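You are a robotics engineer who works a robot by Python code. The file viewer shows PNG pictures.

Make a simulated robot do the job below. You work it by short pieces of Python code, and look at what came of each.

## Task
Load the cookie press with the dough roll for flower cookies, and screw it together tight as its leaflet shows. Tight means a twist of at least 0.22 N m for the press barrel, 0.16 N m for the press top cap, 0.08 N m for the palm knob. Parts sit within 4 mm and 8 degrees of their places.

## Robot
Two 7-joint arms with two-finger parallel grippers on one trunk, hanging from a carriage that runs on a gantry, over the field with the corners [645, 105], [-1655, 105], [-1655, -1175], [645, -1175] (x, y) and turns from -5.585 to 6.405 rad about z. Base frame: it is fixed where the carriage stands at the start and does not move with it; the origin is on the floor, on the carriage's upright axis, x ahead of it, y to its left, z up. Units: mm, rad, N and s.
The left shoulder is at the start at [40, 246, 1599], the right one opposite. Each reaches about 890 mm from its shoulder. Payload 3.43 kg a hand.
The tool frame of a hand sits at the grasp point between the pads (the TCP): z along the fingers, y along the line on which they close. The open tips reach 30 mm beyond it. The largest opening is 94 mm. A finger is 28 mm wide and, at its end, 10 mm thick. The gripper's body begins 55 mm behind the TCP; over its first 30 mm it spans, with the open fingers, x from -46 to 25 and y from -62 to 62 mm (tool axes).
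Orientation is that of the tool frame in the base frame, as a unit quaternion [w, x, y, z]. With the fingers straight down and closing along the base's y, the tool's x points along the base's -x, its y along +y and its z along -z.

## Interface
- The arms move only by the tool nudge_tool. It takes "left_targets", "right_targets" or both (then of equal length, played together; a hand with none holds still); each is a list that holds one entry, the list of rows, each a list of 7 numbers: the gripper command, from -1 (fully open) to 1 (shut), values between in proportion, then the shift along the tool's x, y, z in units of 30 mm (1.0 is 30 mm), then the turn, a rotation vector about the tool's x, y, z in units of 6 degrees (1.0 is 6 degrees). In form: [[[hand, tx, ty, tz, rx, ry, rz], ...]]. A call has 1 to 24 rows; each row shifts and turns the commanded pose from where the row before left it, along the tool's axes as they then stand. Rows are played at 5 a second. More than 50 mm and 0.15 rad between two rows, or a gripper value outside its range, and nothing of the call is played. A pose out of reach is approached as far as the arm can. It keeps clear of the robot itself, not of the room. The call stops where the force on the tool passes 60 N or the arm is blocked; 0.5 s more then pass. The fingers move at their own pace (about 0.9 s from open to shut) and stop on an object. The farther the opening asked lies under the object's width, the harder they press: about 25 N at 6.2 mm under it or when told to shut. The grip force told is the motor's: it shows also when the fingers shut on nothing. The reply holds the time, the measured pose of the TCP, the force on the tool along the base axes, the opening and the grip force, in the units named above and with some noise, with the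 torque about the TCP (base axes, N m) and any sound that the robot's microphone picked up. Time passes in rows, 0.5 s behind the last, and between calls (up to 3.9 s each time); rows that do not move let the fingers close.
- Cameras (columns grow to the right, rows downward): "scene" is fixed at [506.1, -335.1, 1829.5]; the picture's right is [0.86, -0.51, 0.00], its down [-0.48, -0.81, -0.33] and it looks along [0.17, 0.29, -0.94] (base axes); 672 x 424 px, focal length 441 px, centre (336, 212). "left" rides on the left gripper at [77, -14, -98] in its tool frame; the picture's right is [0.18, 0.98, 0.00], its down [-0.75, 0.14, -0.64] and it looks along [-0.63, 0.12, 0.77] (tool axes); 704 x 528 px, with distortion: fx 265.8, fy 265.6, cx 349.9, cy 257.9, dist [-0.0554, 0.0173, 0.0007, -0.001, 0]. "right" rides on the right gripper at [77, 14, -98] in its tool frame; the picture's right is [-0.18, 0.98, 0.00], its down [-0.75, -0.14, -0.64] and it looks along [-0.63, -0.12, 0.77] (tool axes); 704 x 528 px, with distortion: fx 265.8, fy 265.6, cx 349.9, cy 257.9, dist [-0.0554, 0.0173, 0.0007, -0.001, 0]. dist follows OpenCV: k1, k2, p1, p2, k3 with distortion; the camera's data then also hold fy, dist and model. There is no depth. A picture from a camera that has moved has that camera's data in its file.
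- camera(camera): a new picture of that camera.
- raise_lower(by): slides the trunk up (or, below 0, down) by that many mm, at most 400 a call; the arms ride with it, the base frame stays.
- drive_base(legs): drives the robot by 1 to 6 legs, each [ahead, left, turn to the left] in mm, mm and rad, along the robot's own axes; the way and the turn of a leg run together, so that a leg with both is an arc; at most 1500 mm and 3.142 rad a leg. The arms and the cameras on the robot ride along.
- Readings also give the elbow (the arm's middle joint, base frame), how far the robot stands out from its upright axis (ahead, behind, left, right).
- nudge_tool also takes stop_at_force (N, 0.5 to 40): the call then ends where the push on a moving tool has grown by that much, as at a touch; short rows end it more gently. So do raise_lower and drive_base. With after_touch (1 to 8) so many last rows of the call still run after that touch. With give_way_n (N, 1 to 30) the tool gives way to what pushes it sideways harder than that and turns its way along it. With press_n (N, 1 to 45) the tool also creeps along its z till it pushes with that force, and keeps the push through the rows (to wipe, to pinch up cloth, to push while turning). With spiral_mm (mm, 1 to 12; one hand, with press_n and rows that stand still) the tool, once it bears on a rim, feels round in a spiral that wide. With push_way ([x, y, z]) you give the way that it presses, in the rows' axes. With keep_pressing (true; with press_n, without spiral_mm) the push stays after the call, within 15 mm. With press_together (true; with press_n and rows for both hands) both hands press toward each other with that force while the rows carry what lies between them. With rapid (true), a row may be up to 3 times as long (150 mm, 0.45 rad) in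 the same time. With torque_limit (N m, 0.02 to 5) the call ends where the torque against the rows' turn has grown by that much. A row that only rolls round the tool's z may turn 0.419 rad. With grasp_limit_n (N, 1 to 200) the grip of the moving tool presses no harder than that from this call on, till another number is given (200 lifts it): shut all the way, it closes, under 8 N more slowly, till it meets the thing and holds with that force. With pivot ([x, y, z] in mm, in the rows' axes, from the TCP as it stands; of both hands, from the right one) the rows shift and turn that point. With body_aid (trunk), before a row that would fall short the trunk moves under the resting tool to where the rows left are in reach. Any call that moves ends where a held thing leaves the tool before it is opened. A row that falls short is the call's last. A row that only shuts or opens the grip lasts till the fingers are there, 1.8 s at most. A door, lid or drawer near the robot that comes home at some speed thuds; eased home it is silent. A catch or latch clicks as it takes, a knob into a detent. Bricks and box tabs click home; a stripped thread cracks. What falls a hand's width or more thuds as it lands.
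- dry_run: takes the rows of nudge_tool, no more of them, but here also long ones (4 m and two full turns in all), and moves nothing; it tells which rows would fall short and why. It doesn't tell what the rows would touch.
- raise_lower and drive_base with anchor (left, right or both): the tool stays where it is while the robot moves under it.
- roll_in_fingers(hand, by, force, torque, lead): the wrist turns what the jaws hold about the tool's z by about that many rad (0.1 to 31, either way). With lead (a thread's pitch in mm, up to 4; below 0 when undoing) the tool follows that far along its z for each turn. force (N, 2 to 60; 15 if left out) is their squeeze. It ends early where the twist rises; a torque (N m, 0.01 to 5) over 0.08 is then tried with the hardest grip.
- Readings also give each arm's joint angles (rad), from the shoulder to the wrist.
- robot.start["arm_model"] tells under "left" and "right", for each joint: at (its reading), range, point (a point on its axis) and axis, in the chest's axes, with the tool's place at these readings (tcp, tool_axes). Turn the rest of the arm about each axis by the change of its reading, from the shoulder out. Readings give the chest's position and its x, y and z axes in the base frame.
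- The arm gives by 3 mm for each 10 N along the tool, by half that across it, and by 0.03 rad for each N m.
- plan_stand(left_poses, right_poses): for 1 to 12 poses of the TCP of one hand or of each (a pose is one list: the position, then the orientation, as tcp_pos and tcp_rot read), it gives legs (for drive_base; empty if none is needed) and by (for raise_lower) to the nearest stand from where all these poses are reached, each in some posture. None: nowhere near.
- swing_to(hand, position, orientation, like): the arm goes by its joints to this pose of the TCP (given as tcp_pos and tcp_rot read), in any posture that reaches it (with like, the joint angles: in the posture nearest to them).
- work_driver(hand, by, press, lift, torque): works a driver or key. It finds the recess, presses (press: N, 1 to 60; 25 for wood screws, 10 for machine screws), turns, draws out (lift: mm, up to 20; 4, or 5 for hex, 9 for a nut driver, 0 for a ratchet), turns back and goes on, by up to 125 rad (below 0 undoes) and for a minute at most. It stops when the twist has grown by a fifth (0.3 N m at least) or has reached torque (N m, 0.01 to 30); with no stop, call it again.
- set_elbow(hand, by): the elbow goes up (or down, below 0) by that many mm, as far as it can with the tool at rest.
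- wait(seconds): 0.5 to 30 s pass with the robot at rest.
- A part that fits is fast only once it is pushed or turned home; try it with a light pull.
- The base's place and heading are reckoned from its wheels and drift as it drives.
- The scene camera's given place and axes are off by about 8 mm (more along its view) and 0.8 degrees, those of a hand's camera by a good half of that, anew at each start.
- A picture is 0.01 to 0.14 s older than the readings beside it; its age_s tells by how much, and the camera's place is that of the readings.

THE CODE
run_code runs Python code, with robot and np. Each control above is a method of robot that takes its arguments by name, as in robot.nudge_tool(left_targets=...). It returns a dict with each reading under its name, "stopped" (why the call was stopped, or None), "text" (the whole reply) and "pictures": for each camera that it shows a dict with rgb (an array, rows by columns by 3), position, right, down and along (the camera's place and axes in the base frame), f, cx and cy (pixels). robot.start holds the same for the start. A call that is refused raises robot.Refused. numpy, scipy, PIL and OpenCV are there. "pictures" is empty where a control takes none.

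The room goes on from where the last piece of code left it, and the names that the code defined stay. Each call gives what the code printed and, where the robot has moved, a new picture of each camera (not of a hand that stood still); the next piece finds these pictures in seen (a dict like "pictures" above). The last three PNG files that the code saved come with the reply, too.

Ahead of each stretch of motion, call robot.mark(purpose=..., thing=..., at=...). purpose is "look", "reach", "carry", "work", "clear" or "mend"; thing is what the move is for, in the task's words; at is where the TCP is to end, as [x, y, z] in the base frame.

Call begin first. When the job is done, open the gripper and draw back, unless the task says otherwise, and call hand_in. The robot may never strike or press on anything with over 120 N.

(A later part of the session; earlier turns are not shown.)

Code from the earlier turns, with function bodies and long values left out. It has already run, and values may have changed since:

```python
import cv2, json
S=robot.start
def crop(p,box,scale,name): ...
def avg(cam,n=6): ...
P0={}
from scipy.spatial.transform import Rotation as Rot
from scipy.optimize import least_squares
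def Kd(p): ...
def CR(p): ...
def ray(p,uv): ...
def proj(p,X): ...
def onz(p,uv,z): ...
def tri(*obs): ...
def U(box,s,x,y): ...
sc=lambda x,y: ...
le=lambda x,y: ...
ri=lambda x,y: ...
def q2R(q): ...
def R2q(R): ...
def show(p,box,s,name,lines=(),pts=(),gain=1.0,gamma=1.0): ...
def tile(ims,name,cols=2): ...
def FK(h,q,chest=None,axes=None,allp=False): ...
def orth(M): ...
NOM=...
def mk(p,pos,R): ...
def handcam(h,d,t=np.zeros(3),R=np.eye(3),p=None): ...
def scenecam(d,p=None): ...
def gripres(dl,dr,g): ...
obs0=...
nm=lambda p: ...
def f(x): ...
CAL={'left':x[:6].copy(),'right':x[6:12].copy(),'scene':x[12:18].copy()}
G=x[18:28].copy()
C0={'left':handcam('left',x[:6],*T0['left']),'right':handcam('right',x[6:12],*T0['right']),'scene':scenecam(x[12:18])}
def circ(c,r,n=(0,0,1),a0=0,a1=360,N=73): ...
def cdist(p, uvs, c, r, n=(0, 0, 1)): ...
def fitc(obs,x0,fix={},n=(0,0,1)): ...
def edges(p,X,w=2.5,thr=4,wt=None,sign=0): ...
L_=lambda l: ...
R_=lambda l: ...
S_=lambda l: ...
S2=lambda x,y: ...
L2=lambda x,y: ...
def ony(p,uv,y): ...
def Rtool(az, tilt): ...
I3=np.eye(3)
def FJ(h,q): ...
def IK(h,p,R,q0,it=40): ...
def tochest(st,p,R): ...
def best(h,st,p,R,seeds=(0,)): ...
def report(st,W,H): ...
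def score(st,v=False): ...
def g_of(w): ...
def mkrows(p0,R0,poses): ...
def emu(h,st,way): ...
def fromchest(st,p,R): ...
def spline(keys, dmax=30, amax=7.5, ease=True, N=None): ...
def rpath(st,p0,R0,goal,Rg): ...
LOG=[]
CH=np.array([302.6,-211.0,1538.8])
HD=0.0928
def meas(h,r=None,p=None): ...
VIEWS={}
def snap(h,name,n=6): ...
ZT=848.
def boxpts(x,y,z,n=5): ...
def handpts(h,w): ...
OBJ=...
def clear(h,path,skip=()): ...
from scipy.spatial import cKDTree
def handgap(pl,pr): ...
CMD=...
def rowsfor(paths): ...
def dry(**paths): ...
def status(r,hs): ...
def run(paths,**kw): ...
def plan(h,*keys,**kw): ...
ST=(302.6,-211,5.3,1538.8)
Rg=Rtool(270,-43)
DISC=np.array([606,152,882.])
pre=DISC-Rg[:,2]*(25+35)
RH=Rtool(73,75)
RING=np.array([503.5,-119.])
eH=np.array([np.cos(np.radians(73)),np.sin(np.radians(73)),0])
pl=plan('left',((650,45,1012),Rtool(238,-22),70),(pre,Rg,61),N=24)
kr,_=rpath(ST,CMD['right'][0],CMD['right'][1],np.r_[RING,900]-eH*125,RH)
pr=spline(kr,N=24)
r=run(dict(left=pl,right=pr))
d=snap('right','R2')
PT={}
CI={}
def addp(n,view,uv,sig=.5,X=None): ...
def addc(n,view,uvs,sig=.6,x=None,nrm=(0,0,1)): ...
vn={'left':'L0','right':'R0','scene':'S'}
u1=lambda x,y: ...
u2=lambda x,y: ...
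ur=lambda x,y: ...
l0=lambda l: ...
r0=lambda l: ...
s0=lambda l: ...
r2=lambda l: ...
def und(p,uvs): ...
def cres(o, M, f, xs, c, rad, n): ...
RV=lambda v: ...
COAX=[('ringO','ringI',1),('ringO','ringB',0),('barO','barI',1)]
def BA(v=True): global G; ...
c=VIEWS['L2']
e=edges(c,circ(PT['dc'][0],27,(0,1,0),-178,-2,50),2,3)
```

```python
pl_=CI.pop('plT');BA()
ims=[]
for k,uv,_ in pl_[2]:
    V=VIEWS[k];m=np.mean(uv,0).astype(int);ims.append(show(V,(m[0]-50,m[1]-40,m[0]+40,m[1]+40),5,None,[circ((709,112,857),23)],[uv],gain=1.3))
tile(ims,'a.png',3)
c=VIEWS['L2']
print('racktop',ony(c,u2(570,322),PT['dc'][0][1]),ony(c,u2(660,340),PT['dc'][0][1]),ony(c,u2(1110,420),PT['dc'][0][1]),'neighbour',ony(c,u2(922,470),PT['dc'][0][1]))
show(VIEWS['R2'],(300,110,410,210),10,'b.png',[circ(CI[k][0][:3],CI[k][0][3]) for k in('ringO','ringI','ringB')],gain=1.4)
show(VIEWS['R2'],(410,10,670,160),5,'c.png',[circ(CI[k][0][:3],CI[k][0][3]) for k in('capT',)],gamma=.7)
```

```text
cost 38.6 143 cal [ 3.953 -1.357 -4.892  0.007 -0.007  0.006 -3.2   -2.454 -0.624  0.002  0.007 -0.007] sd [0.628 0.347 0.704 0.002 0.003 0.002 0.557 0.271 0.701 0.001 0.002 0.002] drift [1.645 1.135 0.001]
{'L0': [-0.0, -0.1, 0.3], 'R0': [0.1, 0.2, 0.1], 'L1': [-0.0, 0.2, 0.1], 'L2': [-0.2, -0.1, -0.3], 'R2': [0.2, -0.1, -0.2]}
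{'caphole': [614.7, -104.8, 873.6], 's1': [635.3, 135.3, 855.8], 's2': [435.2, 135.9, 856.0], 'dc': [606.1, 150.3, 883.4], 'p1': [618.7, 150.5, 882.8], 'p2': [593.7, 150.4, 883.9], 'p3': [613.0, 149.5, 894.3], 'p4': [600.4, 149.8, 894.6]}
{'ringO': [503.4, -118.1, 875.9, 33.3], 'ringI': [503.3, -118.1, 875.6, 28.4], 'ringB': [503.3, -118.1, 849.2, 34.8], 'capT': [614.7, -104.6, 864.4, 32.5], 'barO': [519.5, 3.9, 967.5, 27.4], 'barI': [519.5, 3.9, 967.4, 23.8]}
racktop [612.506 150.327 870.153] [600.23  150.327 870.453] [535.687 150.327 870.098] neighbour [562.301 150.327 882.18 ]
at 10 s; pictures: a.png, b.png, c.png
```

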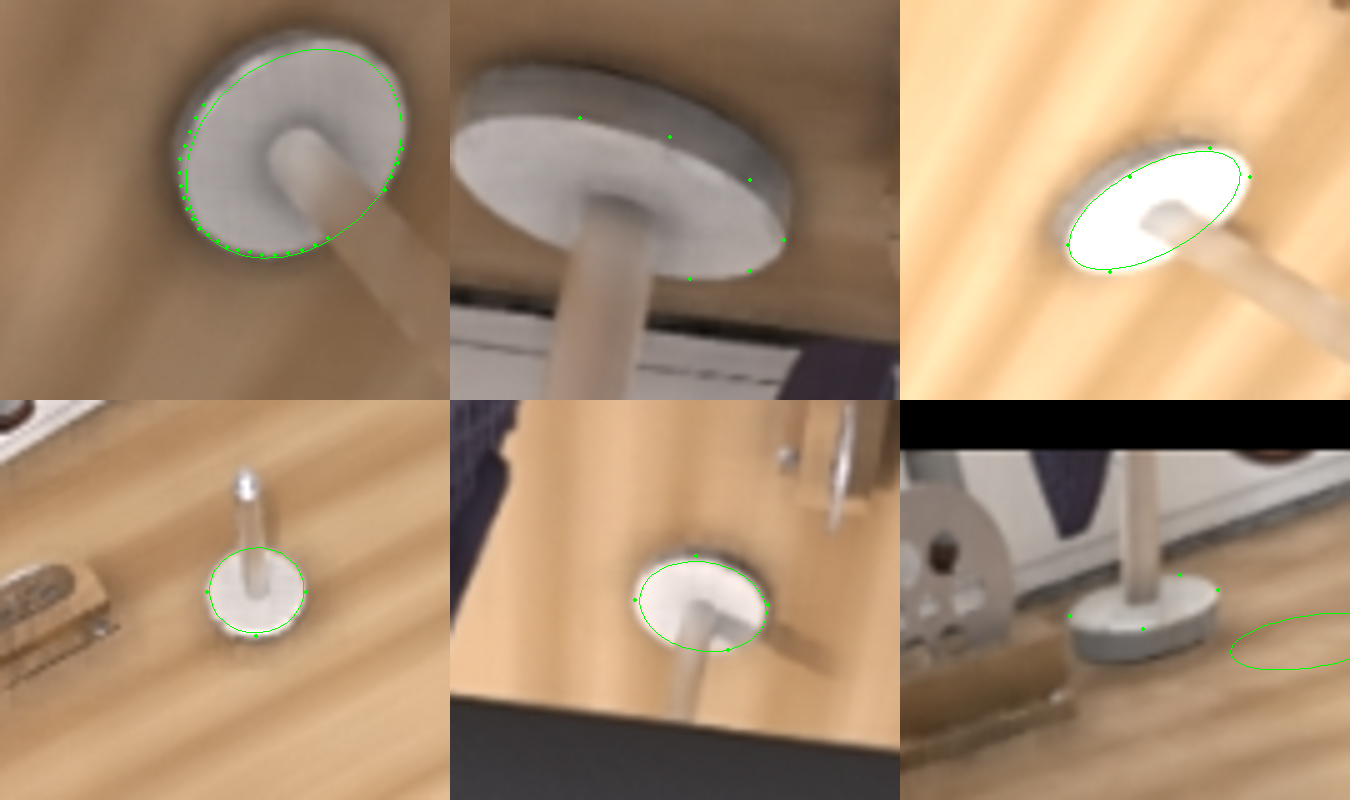

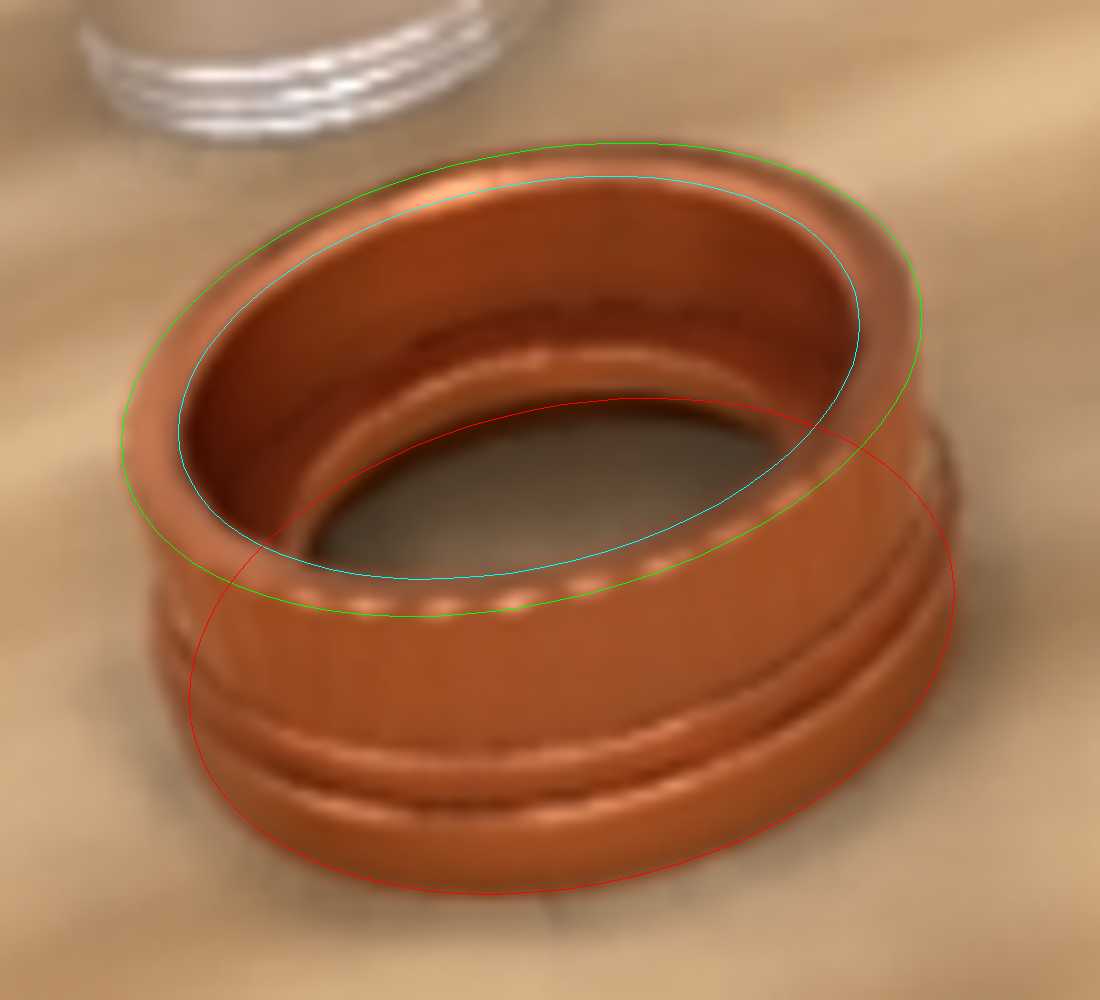

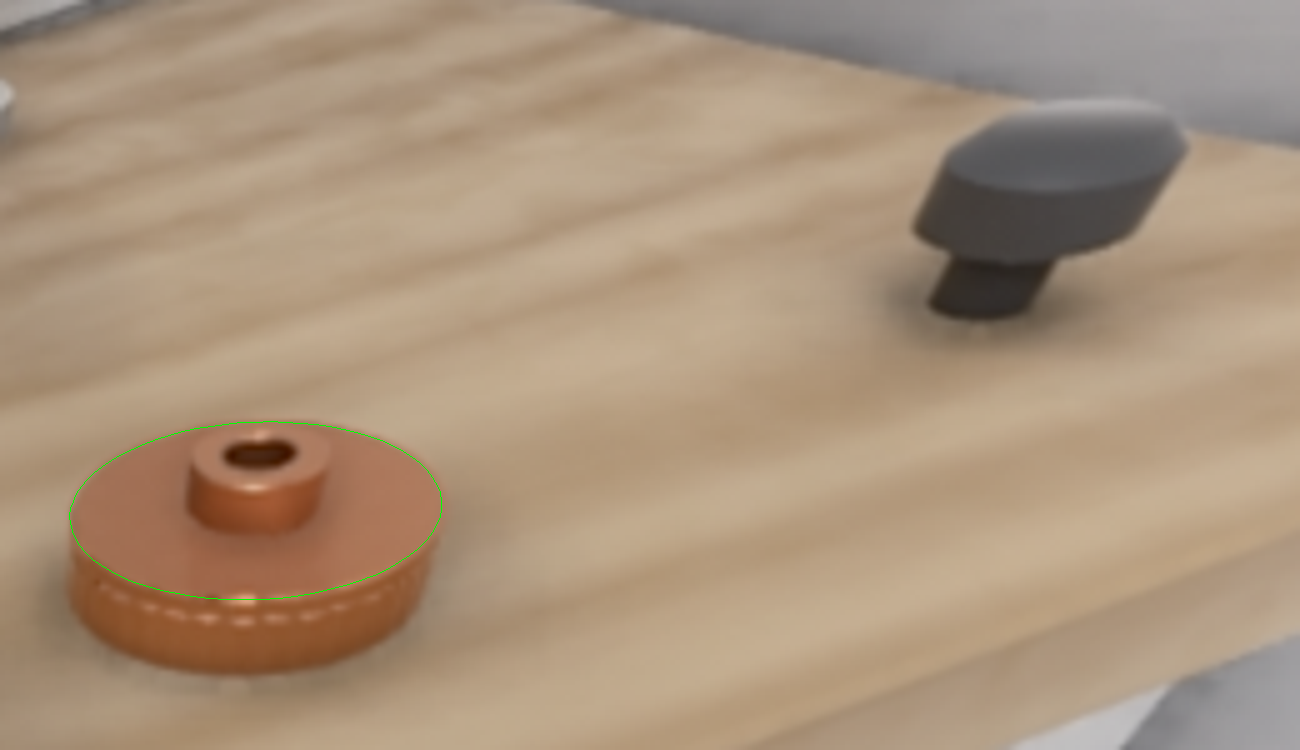

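```python
print(LOG[-1]['text'])
CI['plT']=[np.array([680,165,858,23.]),(0,0,1),[o for o in pl_[2] if o[0] in('L2','R2')]]
p,_=avg('scene',6);SC=scenecam(CAL['scene'],p)
BA()
tile([show(P0['scene'],(150,90,450,360),2.3,None),show(SC,(150,90,450,360),2.3,None,[circ(CI['plT'][0][:3],23)])],'a.png')
```

```text
time: 10.1
left_tcp_pos: [605.1, 112.2, 926.4]
left_tcp_rot: [0.261, -0.657, 0.658, 0.261]
left_ft_force: [-0.6, -0.7, 1.0]
left_moment: [0.02, -0.01, -0.04]
left_opening: 62.7
left_grasp_force: 0.0
left_joint angles: [0.298, 0.534, -1.367, 1.428, 0.777, -1.724, 1.897]
left_elbow: [400.9, 191.6, 1247.9]
right_tcp_pos: [466.3, -237.7, 900.8]
right_tcp_rot: [-0.363, 0.638, 0.472, 0.488]
right_ft_force: [0.4, -0.2, 0.6]
right_moment: [0.0, 0.0, 0.0]
right_opening: 94.2
right_grasp_force: 0.1
right_joint angles: [-0.426, -0.03, 0.195, 1.056, -1.288, 0.031, 2.243]
right_elbow: [253.6, -457.4, 1219.1]
left joints allow a turn about the tool's z of: [6.283, -1.571]
right joints allow a turn about the tool's z of: [0.873, -6.283]
trunk travel left (down, up): [-692.0, 89.0]
robot x, y, heading: [301.0, -208.0, 0.097]
stands out: [378.0, 149.0, 470.0, 337.0]
chest position: [302.4, -210.8, 1538.4]
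chest axes: [[0.9957, 0.0929, 0.0], [-0.0929, 0.9957, 0.0001], [0.0, -0.0001, 1.0]]
cost 43.9 149 cal [ 3.813 -1.343 -4.779  0.007 -0.006  0.006 -3.304 -2.49  -0.505  0.002  0.008 -0.007] sd [0.607 0.342 0.692 0.002 0.003 0.002 0.54  0.267 0.689 0.001 0.002 0.002] drift [1.713 1.065 0.001]
{'L0': [-0.0, -0.2, 0.3], 'R0': [0.1, 0.2, 0.1], 'L1': [-0.0, 0.2, 0.1], 'L2': [-0.2, -0.1, -0.3], 'R2': [0.2, -0.2, -0.2]}
{'caphole': [614.7, -104.9, 873.5], 's1': [635.2, 135.2, 855.9], 's2': [435.4, 135.8, 855.9], 'dc': [606.1, 150.2, 883.4], 'p1': [618.7, 150.3, 882.9], 'p2': [593.7, 150.2, 883.9], 'p3': [613.0, 149.3, 894.3], 'p4': [600.4, 149.6, 894.6]}
{'ringO': [503.5, -118.1, 875.8, 33.3], 'ringI': [503.4, -118.1, 875.5, 28.4], 'ringB': [503.4, -118.2, 849.1, 34.8], 'capT': [614.7, -104.6, 864.3, 32.5], 'barO': [519.6, 3.8, 967.4, 27.4], 'barI': [519.6, 3.9, 967.4, 23.8], 'plT': [684.8, 172.6, 861.4, 23.7]}
at 10 s; pictures: a.png
```

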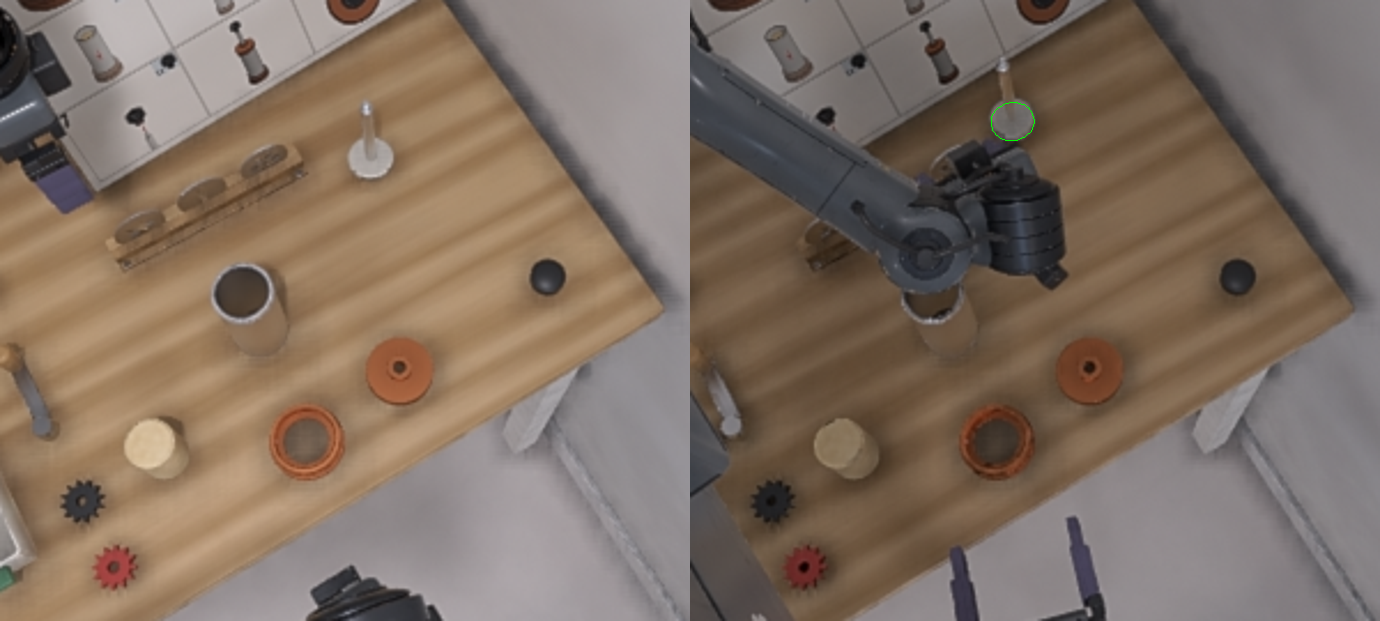

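```python
OBJ['rod']=(685,172.6,6.5,850,972);OBJ['plb']=(685,172.6,24,850,861);OBJ['ring']=(503.4,-118.1,34,850,876);ZT=850.
def sync(h,view=None,R=None):
    r=LOG[-1];p,_=avg(h,1);t,Rm,ps=meas(h,p=p);fk=FK(h,r[h+'_joint angles'],np.r_[CH[:2],CH[2]],Rot.from_euler('z',HD).as_matrix().T)[0]
    if np.linalg.norm(fk-t)<2.5: t=(2*t+fk)/3
    CMD[h]=(t,Rm if R is None else R,CMD[h][2]);return t
print(sync('left'))
DISC=np.array([606.2,151.2,883.3]);DT=np.array([2.5,0,25.8])
pl=plan('left',(DISC-Rg@DT,Rg,61),dmax=8)
r=run(dict(left=pl),stop_at_force=5)
c=snap('left','L3')
show(c,(250,140,470,300),6,'a.png',[circ(PT['dc'][0],27,(0,1,0))],gain=1.4)
```

```text
[604.387 111.351 926.623]
t 12.0 stopped: None {"left joints allow a turn about the tool's z of": [6.283, -1.92]} chest [302.4, -210.8, 1538.4]
  left [606.8 134.9 901.5] err [ 0.6 -0.5 -2.4] rot [ 0.15  0.18 -0.02] F [-0.3, 0.5, -1.3] M [0.01, 0.0, 0.01] open 62.7 grip 0.1 q [0.229, 0.506, -1.248, 1.328, 0.754, -1.604, 1.85]
  right [ 466.6 -237.6  900.9] err [-0.4  0.9  0.9] rot [ 0.09  0.13 -0.02] F [0.6, 0.6, 0.8] M [-0.03, -0.02, 0.0] open 94.2 grip 0.0 q [-0.426, -0.03, 0.197, 1.058, -1.288, 0.03, 2.241]
L3 tcp [[606.8, 134.9, 901.5], [605.9, 135.8, 900.1]] fk [607.1 134.1 902.6]
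at 12 s; pictures: scene, left, a.png
```

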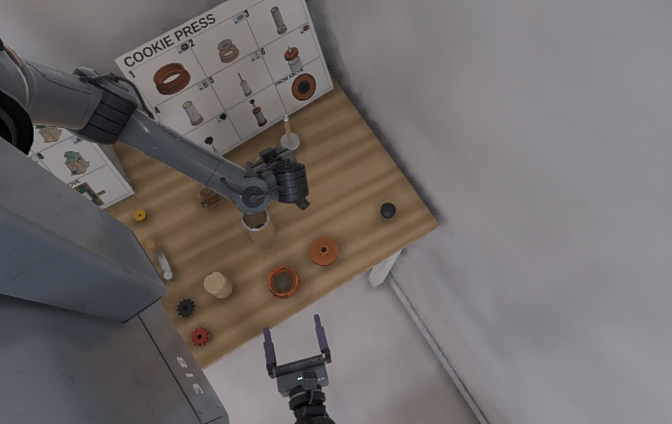

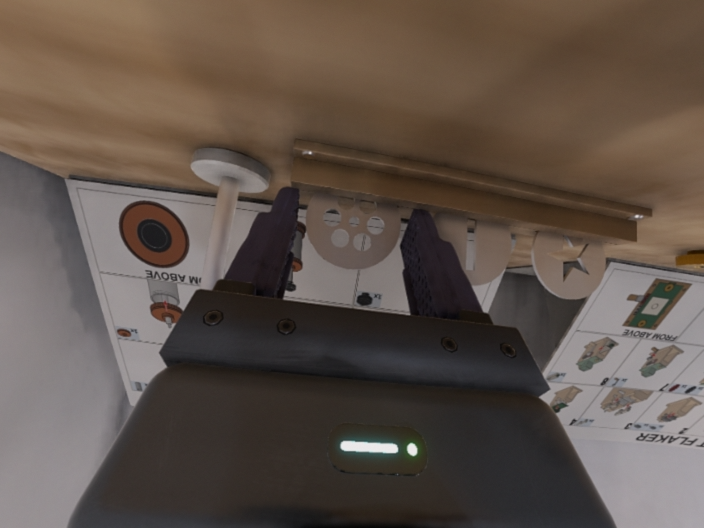

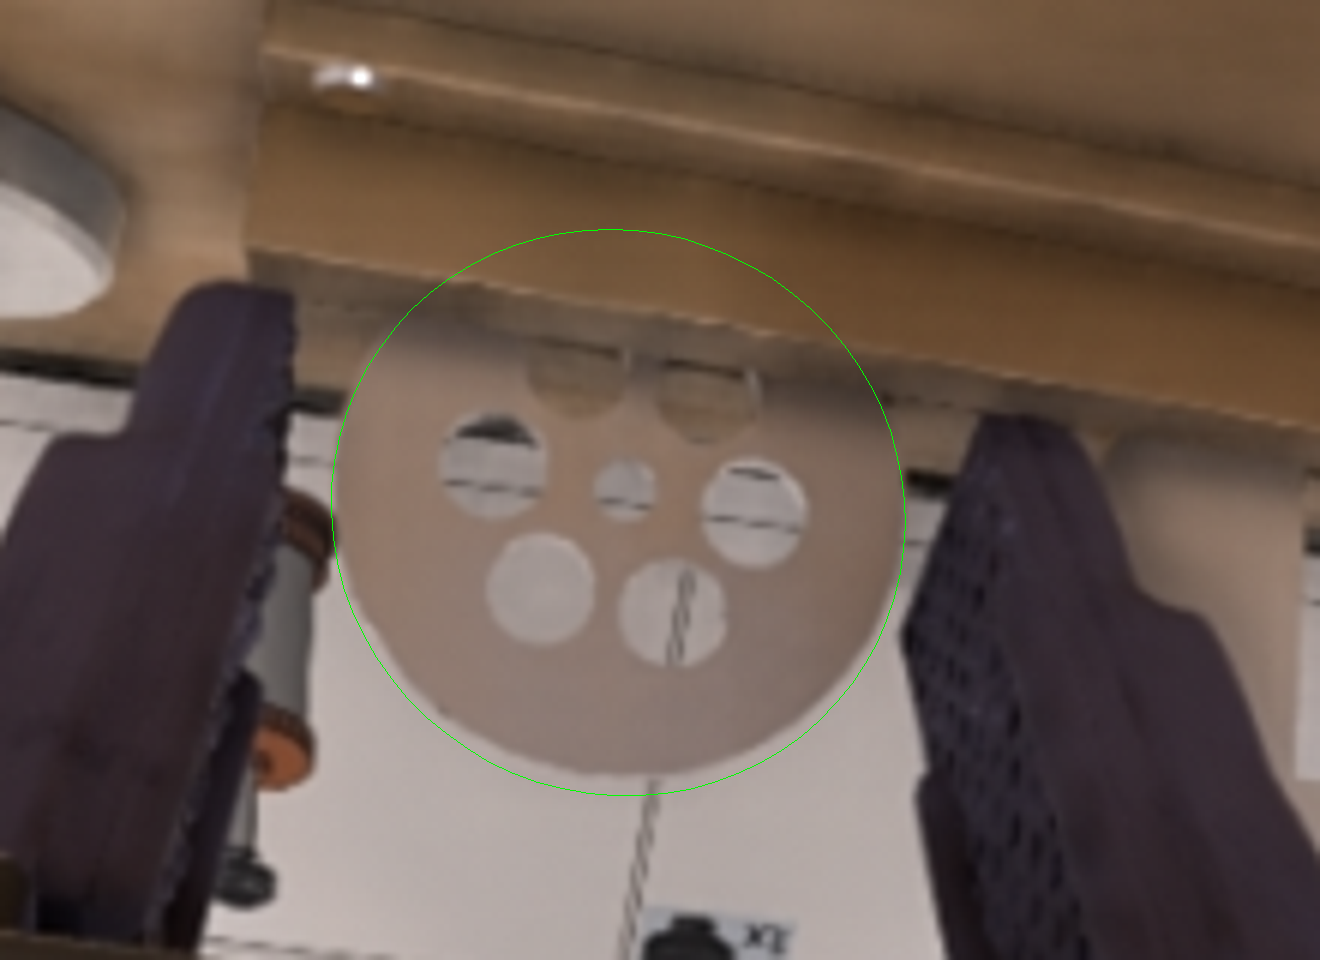

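```python
def toolcam(v): V=VIEWS[v];return handcam(V['h'],CAL[V['h']],p=V)
u3=lambda x,y:U((250,140),6,x,y)
rim=[u3(*a) for a in[(335,440),(335,520),(365,620),(440,712),(540,765),(630,775),(740,755),(830,690),(890,590),(905,490)]]
nt=Rg.T@np.array([0,1,0.]);tc=toolcam('L3');x,e=fitc([(tc,rim)],[2.5,0,25,27],{3:27},nt);print(x,e,DISC-Rg@x[:3])
assert abs(x[0]-2.5)<4 and 21<x[2]<27.5 and abs(x[1])<2
p,R,_=CMD['left']
r=run(dict(left=[(p,R,0)]),grasp_limit_n=12)
if r['left_grasp_force']<5: r=run(dict(left=[(p,R,0)]*3))
assert 48<r['left_opening']<57
robot.mark(purpose="carry",thing="flower disc",at=[483,-118,908])
pl=plan('left',(p+[0,0,28],R,0),(p+[0,-5,55],R,0),dmax=13)
r=run(dict(left=pl))
c=snap('left','L4')
show(toolcam('L4'),(250,140,470,300),6,'a.png',[circ(x[:3],27,nt)],gain=1.2)
```

```text
[ 2.3 -0.1 24.1 27. ] 0.18 [606.1   136.446 902.494]
t 13.6 stopped: None {'left_mean force': [-0.19, -0.18, 0.07], 'right_mean force': [0.02, 0.01, 0.09], "left joints allow a turn about the tool's z of": [6.283, -1.92]} chest [302.4, -210.8, 1538.4]
  left [606.9 133.9 902.7] err [ 0.7 -1.5 -1.2] rot [-0.1  -0.08 -0.03] F [-0.1, 1.2, -0.1] M [-0.03, -0.02, 0.01] open 53.3 grip 10.5 q [0.227, 0.511, -1.248, 1.335, 0.757, -1.602, 1.85]
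  right [ 466.5 -237.7  900.8] err [-0.5  0.8  0.8] rot [ 0.09  0.13 -0.02] F [0.0, 0.7, -0.4] M [0.02, -0.02, 0.0] open 94.2 grip 0.1 q [-0.426, -0.03, 0.197, 1.058, -1.288, 0.03, 2.241]
t 15.3 stopped: None {"left joints allow a turn about the tool's z of": [2.793, -1.571]} chest [302.4, -210.9, 1538.4]
  left [606.8 131.  958.4] err [ 0.6  0.6 -0.5] rot [-0.21 -0.12 -0.13] F [0.8, 0.3, -0.6] M [-0.01, -0.01, -0.01] open 53.3 grip 10.7 q [0.33, 0.634, -1.381, 1.566, 0.789, -1.782, 1.881]
  right [ 466.6 -237.9  900.9] err [-0.4  0.6  0.9] rot [ 0.09  0.13 -0.02] F [0.0, 0.7, -0.3] M [0.04, 0.02, -0.01] open 94.2 grip 0.0 q [-0.426, -0.03, 0.197, 1.058, -1.288, 0.03, 2.241]
L4 tcp [[606.8, 131.0, 958.4], [603.9, 132.2, 958.8]] fk [607.  130.  959.1]
at 15 s; pictures: scene, left, a.png
```

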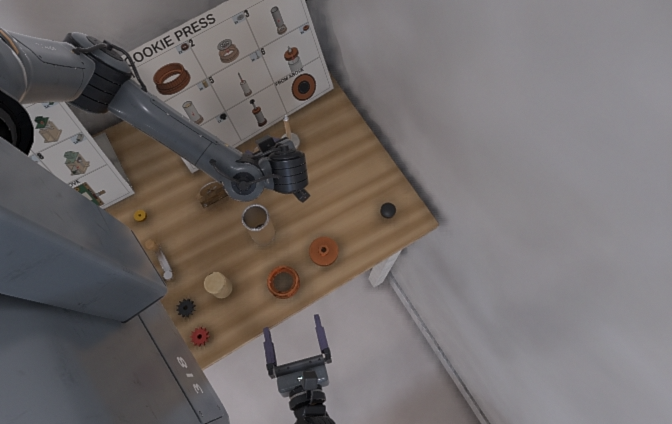

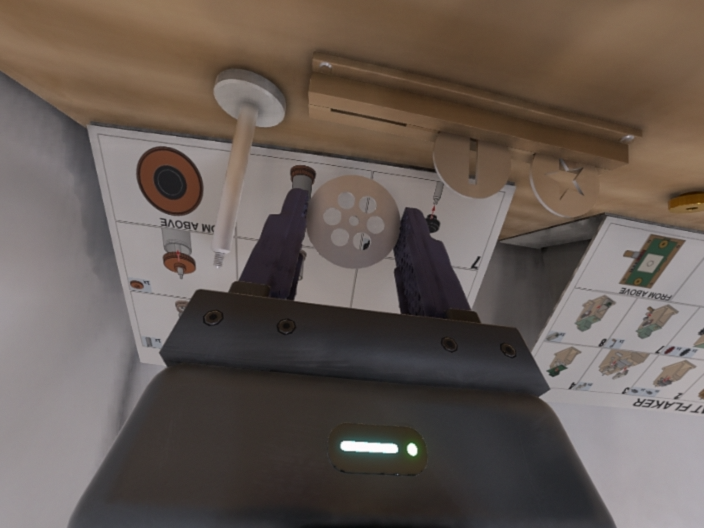

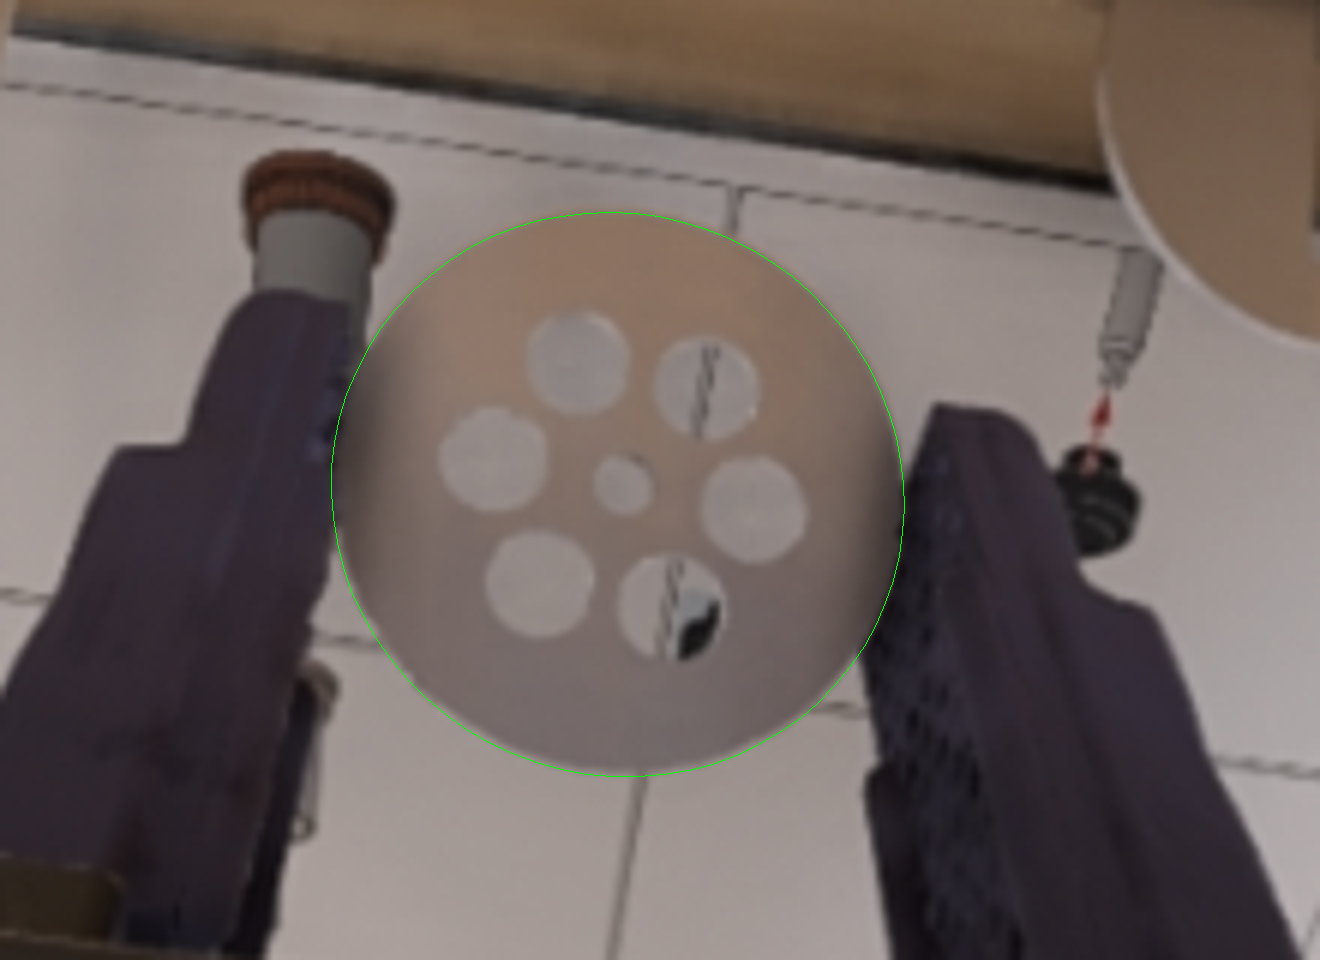

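```python
ZH=Rot.from_euler('z',HD).as_matrix()
def est(h,rs=None):
    rs=[LOG[-1]] if rs is None else rs;ps=[];Rs=[]
    for r in rs:
        ch=np.r_[CH[:2],CH[2] if abs(r['chest position'][2]-CH[2])<1.5 else r['chest position'][2]]
        a,b=FK(h,r[h+'_joint angles'],ch,ZH.T);ps+=[a,np.array(r[h+'_tcp_pos'])];Rs+=[b,q2R(r[h+'_tcp_rot'])]
    return np.mean(ps,0),Rot.from_matrix(Rs).mean().as_matrix()
def snap(h,name,n=6,k=1):
    p,_=avg(h,n);t,R=est(h,LOG[-k:])
    c=handcam(h,CAL[h],t,R,p);c['tcp']=t;c['R']=R;c['h']=h;c['open']=LOG[-1][h+'_opening'];VIEWS[name]=c
    print(name,'tcp',t.round(1));return c
def sync(h,k=1,rot=False):
    t,R=est(h,LOG[-k:]);CMD[h]=(t,R if rot else CMD[h][1],CMD[h][2]);return t
for n,i in(('L1',1),('L2',2),('L3',3),('L4',len(LOG)-1)): VIEWS[n]['tcp'],VIEWS[n]['R']=est('left',[LOG[i]])
VIEWS['R2']['tcp'],VIEWS['R2']['R']=est('right',LOG[2:])
for n,a in [('dc',(625,489)),('p1',(494,467)),('p2',(753,512)),('p3',(540,589)),('p4',(672,614)),('s1',(347,79))]: addp(n,'L3',u3(*a))
DT=np.array([2.3,0,24.1])+nt*1.0
Rp=Rtool(0,47);RC=np.array([503.4,-118.1,875.7])
goal=RC+[0,0,30]-Rp@DT
pl=plan('left',((606,60,1020),Rtool(-72,-22),0),((570,-70,1020),Rtool(-40,3),0),((505,-118,975),Rtool(-10,35),0),(goal,Rp,0),amax=6.5,dmax=28)
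print(len(pl),clear('left',pl),handgap(pl,[CMD['right']]));dry(left=pl)
```

```text
22 {'ring': 14.8, 'barrel': 38.9, 'dough': 28.6} 41.0
dry: every row is in reach
at 15 s; pictures: scene
```

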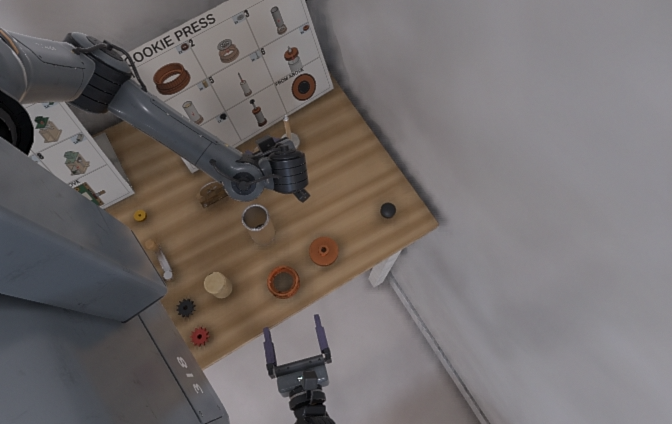

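```python
r=run(dict(left=pl))
c=snap('left','L5');d=snap('right','R5',k=4)
dc=c['tcp']+c['R']@DT;dn=c['R']@nt;print(dc,dn)
rings=lambda:[circ(CI[k][0][:3],CI[k][0][3]) for k in('ringO','ringI')]
show(c,(270,150,440,290),7,'a.png',rings()+[circ(dc,27,dn)],gain=1.2)
show(d,(280,50,420,210),7,'b.png',rings()+[circ(dc,27,dn)],gain=1.2)
```

```text
t 20.7 stopped: None {"left joints allow a turn about the tool's z of": [6.283, 0.0]} chest [303.9, -209.8, 1538.6]
  left [ 483.9 -120.   922.2] err [-0.3 -1.9  0.7] rot [-0.36 -0.03 -0.03] F [0.4, -0.7, -0.8] M [-0.01, 0.01, 0.01] open 53.3 grip 10.5 q [-0.857, -0.147, -0.337, 1.684, 0.25, -0.016, 2.901]
  right [ 466.4 -237.7  900.9] err [-0.6  0.8  0.9] rot [ 0.09  0.13 -0.02] F [-0.1, 0.2, 0.6] M [0.05, 0.0, 0.02] open 94.2 grip 0.1 q [-0.426, -0.03, 0.197, 1.058, -1.288, 0.03, 2.243]
L5 tcp [ 484.7 -119.5  922.5]
R5 tcp [ 467.  -238.   900.8]
[ 503.86  -119.614  906.756] [ 0.001 -0.006 -1.   ]
at 21 s; pictures: scene, left, a.png, b.png
```

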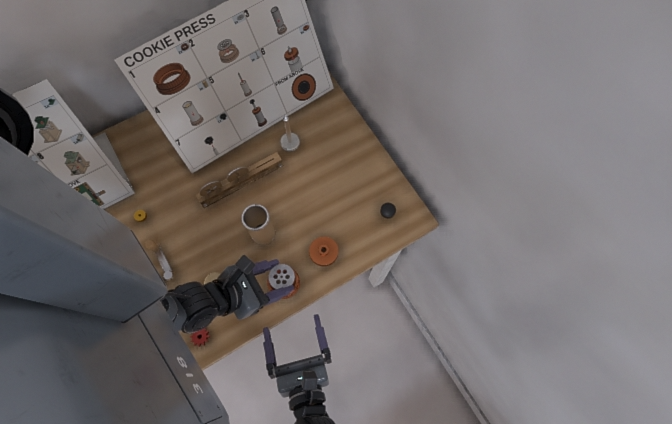

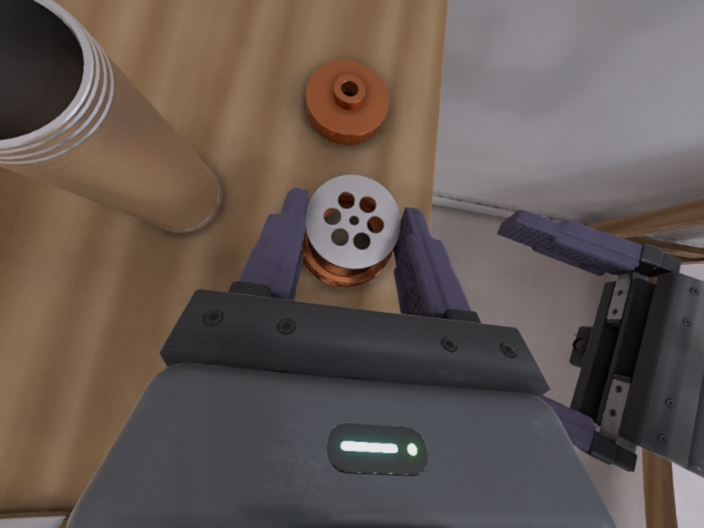

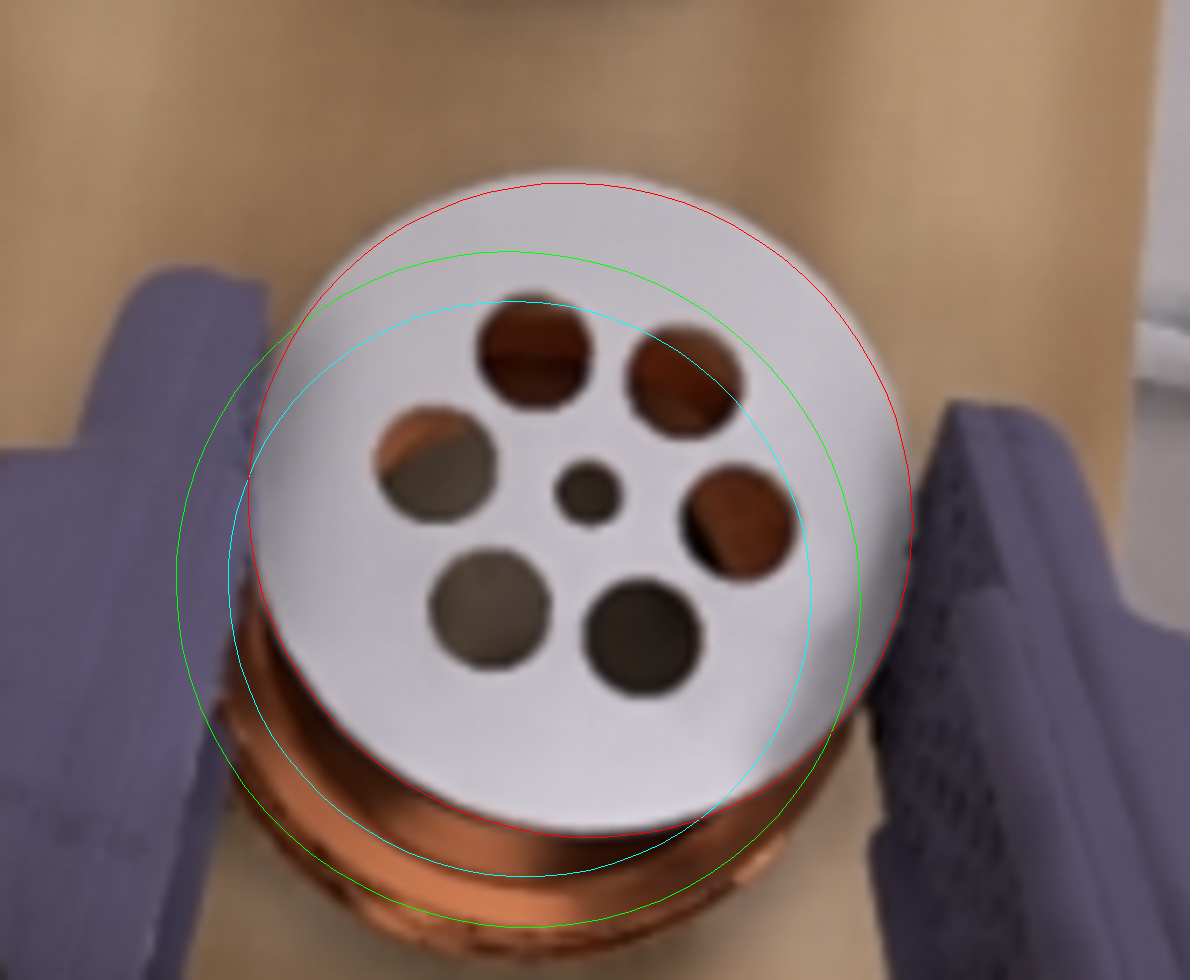

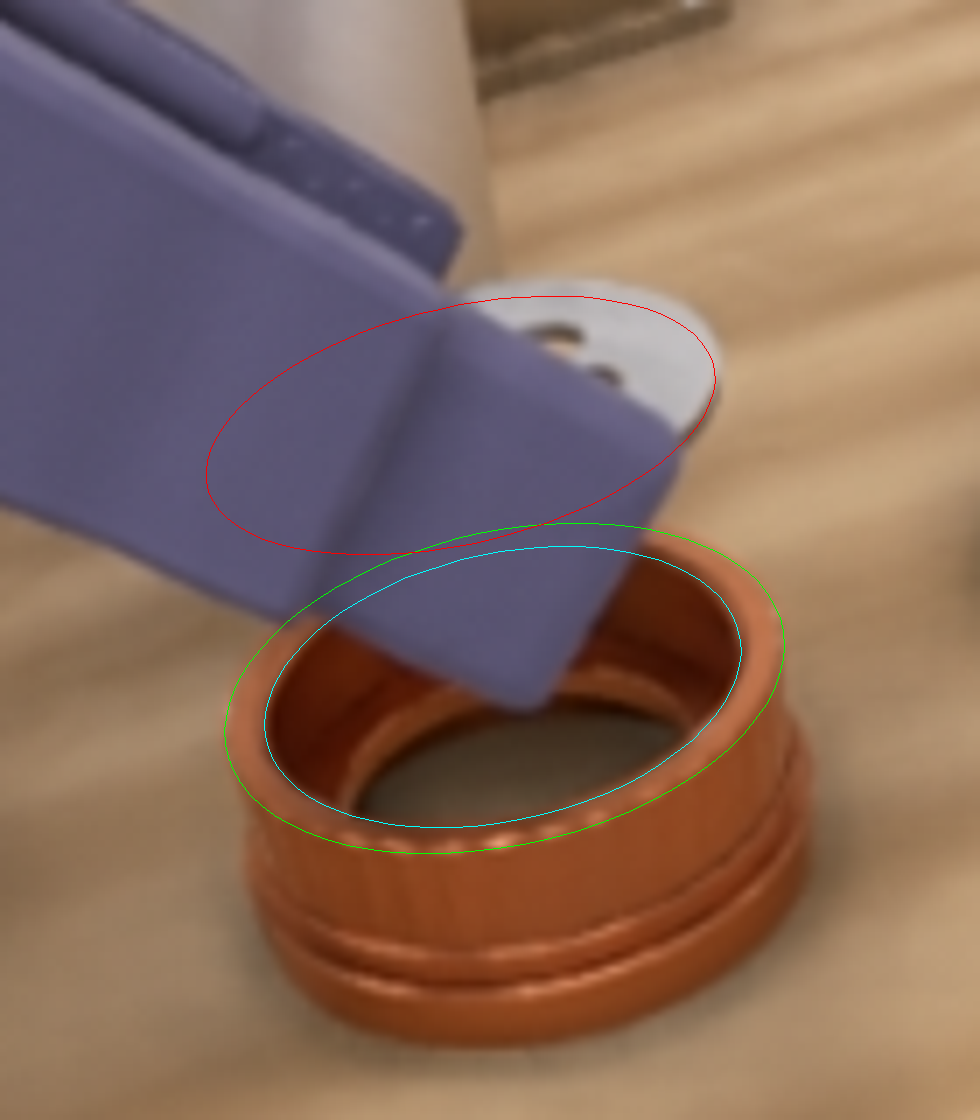

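```python
def refine(V,x,a0,a1,n=(0,0,1),w=2,thr=5,N=40,**k): return edges(V,circ(x[:3],x[3],n,a0,a1,N),w,thr,**k)
c=VIEWS['L5'];d=VIEWS['R5']
e1=refine(c,CI['ringI'][0],115,200,w=1.5);e2=refine(c,np.r_[dc,27],0,355,w=2,N=60,thr=12,wt=np.array([0,0,1.]))
e3=refine(d,CI['ringI'][0],150,400,w=1.2,N=50);e4=refine(d,np.r_[dc+[0,0,1.5],27],15,80,w=2,N=15)
e5=refine(c,CI['capT'][0],-110,110,w=2.5,wt=np.array([1,-1.,0]),thr=3);e6=refine(c,CI['barI'][0],0,360,w=5,N=100,thr=15)
addc('ringI','L5',e1,.4);addc('disc5','L5',e2,.4,x=np.r_[dc,27]);addc('ringI','R5',e3,.4);addc('disc5','R5',e4,.6);addc('capT','L5',e5,.4);addc('barI','L5',e6,.5)
BA()
cc=lambda *ks:[circ(CI[k][0][:3],CI[k][0][3]) for k in ks]
show(VIEWS['L5'],(0,0,440,300),3,'a.png',cc('ringI','disc5','capT','barI'),[e1,e2,e5,e6])
show(VIEWS['R5'],(280,50,420,210),7,'b.png',cc('ringI','disc5'),[e3,e4])
show(VIEWS['L5'],(300,50,400,150),10,'c.png',gain=1.3)
print(CI['disc5'][0]-CI['ringI'][0])
```

```text
cost 73.1 327 cal [ 3.979 -1.093 -4.767  0.009 -0.007  0.007 -3.112 -2.548 -0.453  0.001  0.006 -0.007] sd [0.471 0.314 0.593 0.001 0.002 0.002 0.443 0.244 0.599 0.001 0.002 0.002] drift [ 1.474  1.376 -0.001]
{'L0': [0.0, -0.1, 0.2], 'R0': [0.0, 0.1, -0.0], 'L1': [-0.1, -0.2, 0.2], 'L2': [-0.1, -0.2, -0.3], 'R2': [0.0, -0.3, -0.2], 'L3': [-0.4, 0.3, 0.3], 'L4': [-0.0, -0.0, 0.0], 'L5': [0.6, 0.9, 0.0], 'R5': [-0.0, -0.2, -0.1]}
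{'caphole': [614.6, -105.6, 873.7], 's1': [635.9, 134.3, 855.7], 's2': [435.9, 135.6, 855.7], 'dc': [606.7, 149.3, 883.2], 'p1': [619.1, 149.1, 883.0], 'p2': [594.3, 149.7, 883.5], 'p3': [613.4, 148.6, 893.9], 'p4': [600.9, 148.8, 894.3]}
{'ringO': [503.4, -118.6, 876.0, 33.3], 'ringI': [503.3, -118.6, 875.6, 28.3], 'ringB': [503.3, -118.7, 849.3, 34.8], 'capT': [614.7, -105.7, 864.5, 32.7], 'barO': [519.7, 3.5, 967.4, 27.4], 'barI': [519.7, 3.5, 967.4, 23.6], 'plT': [684.8, 170.5, 861.8, 23.5], 'disc5': [504.9, -118.6, 907.6, 27.0]}
[ 1.615  0.012 31.981 -1.257]
at 21 s; pictures: a.png, b.png, c.png
```

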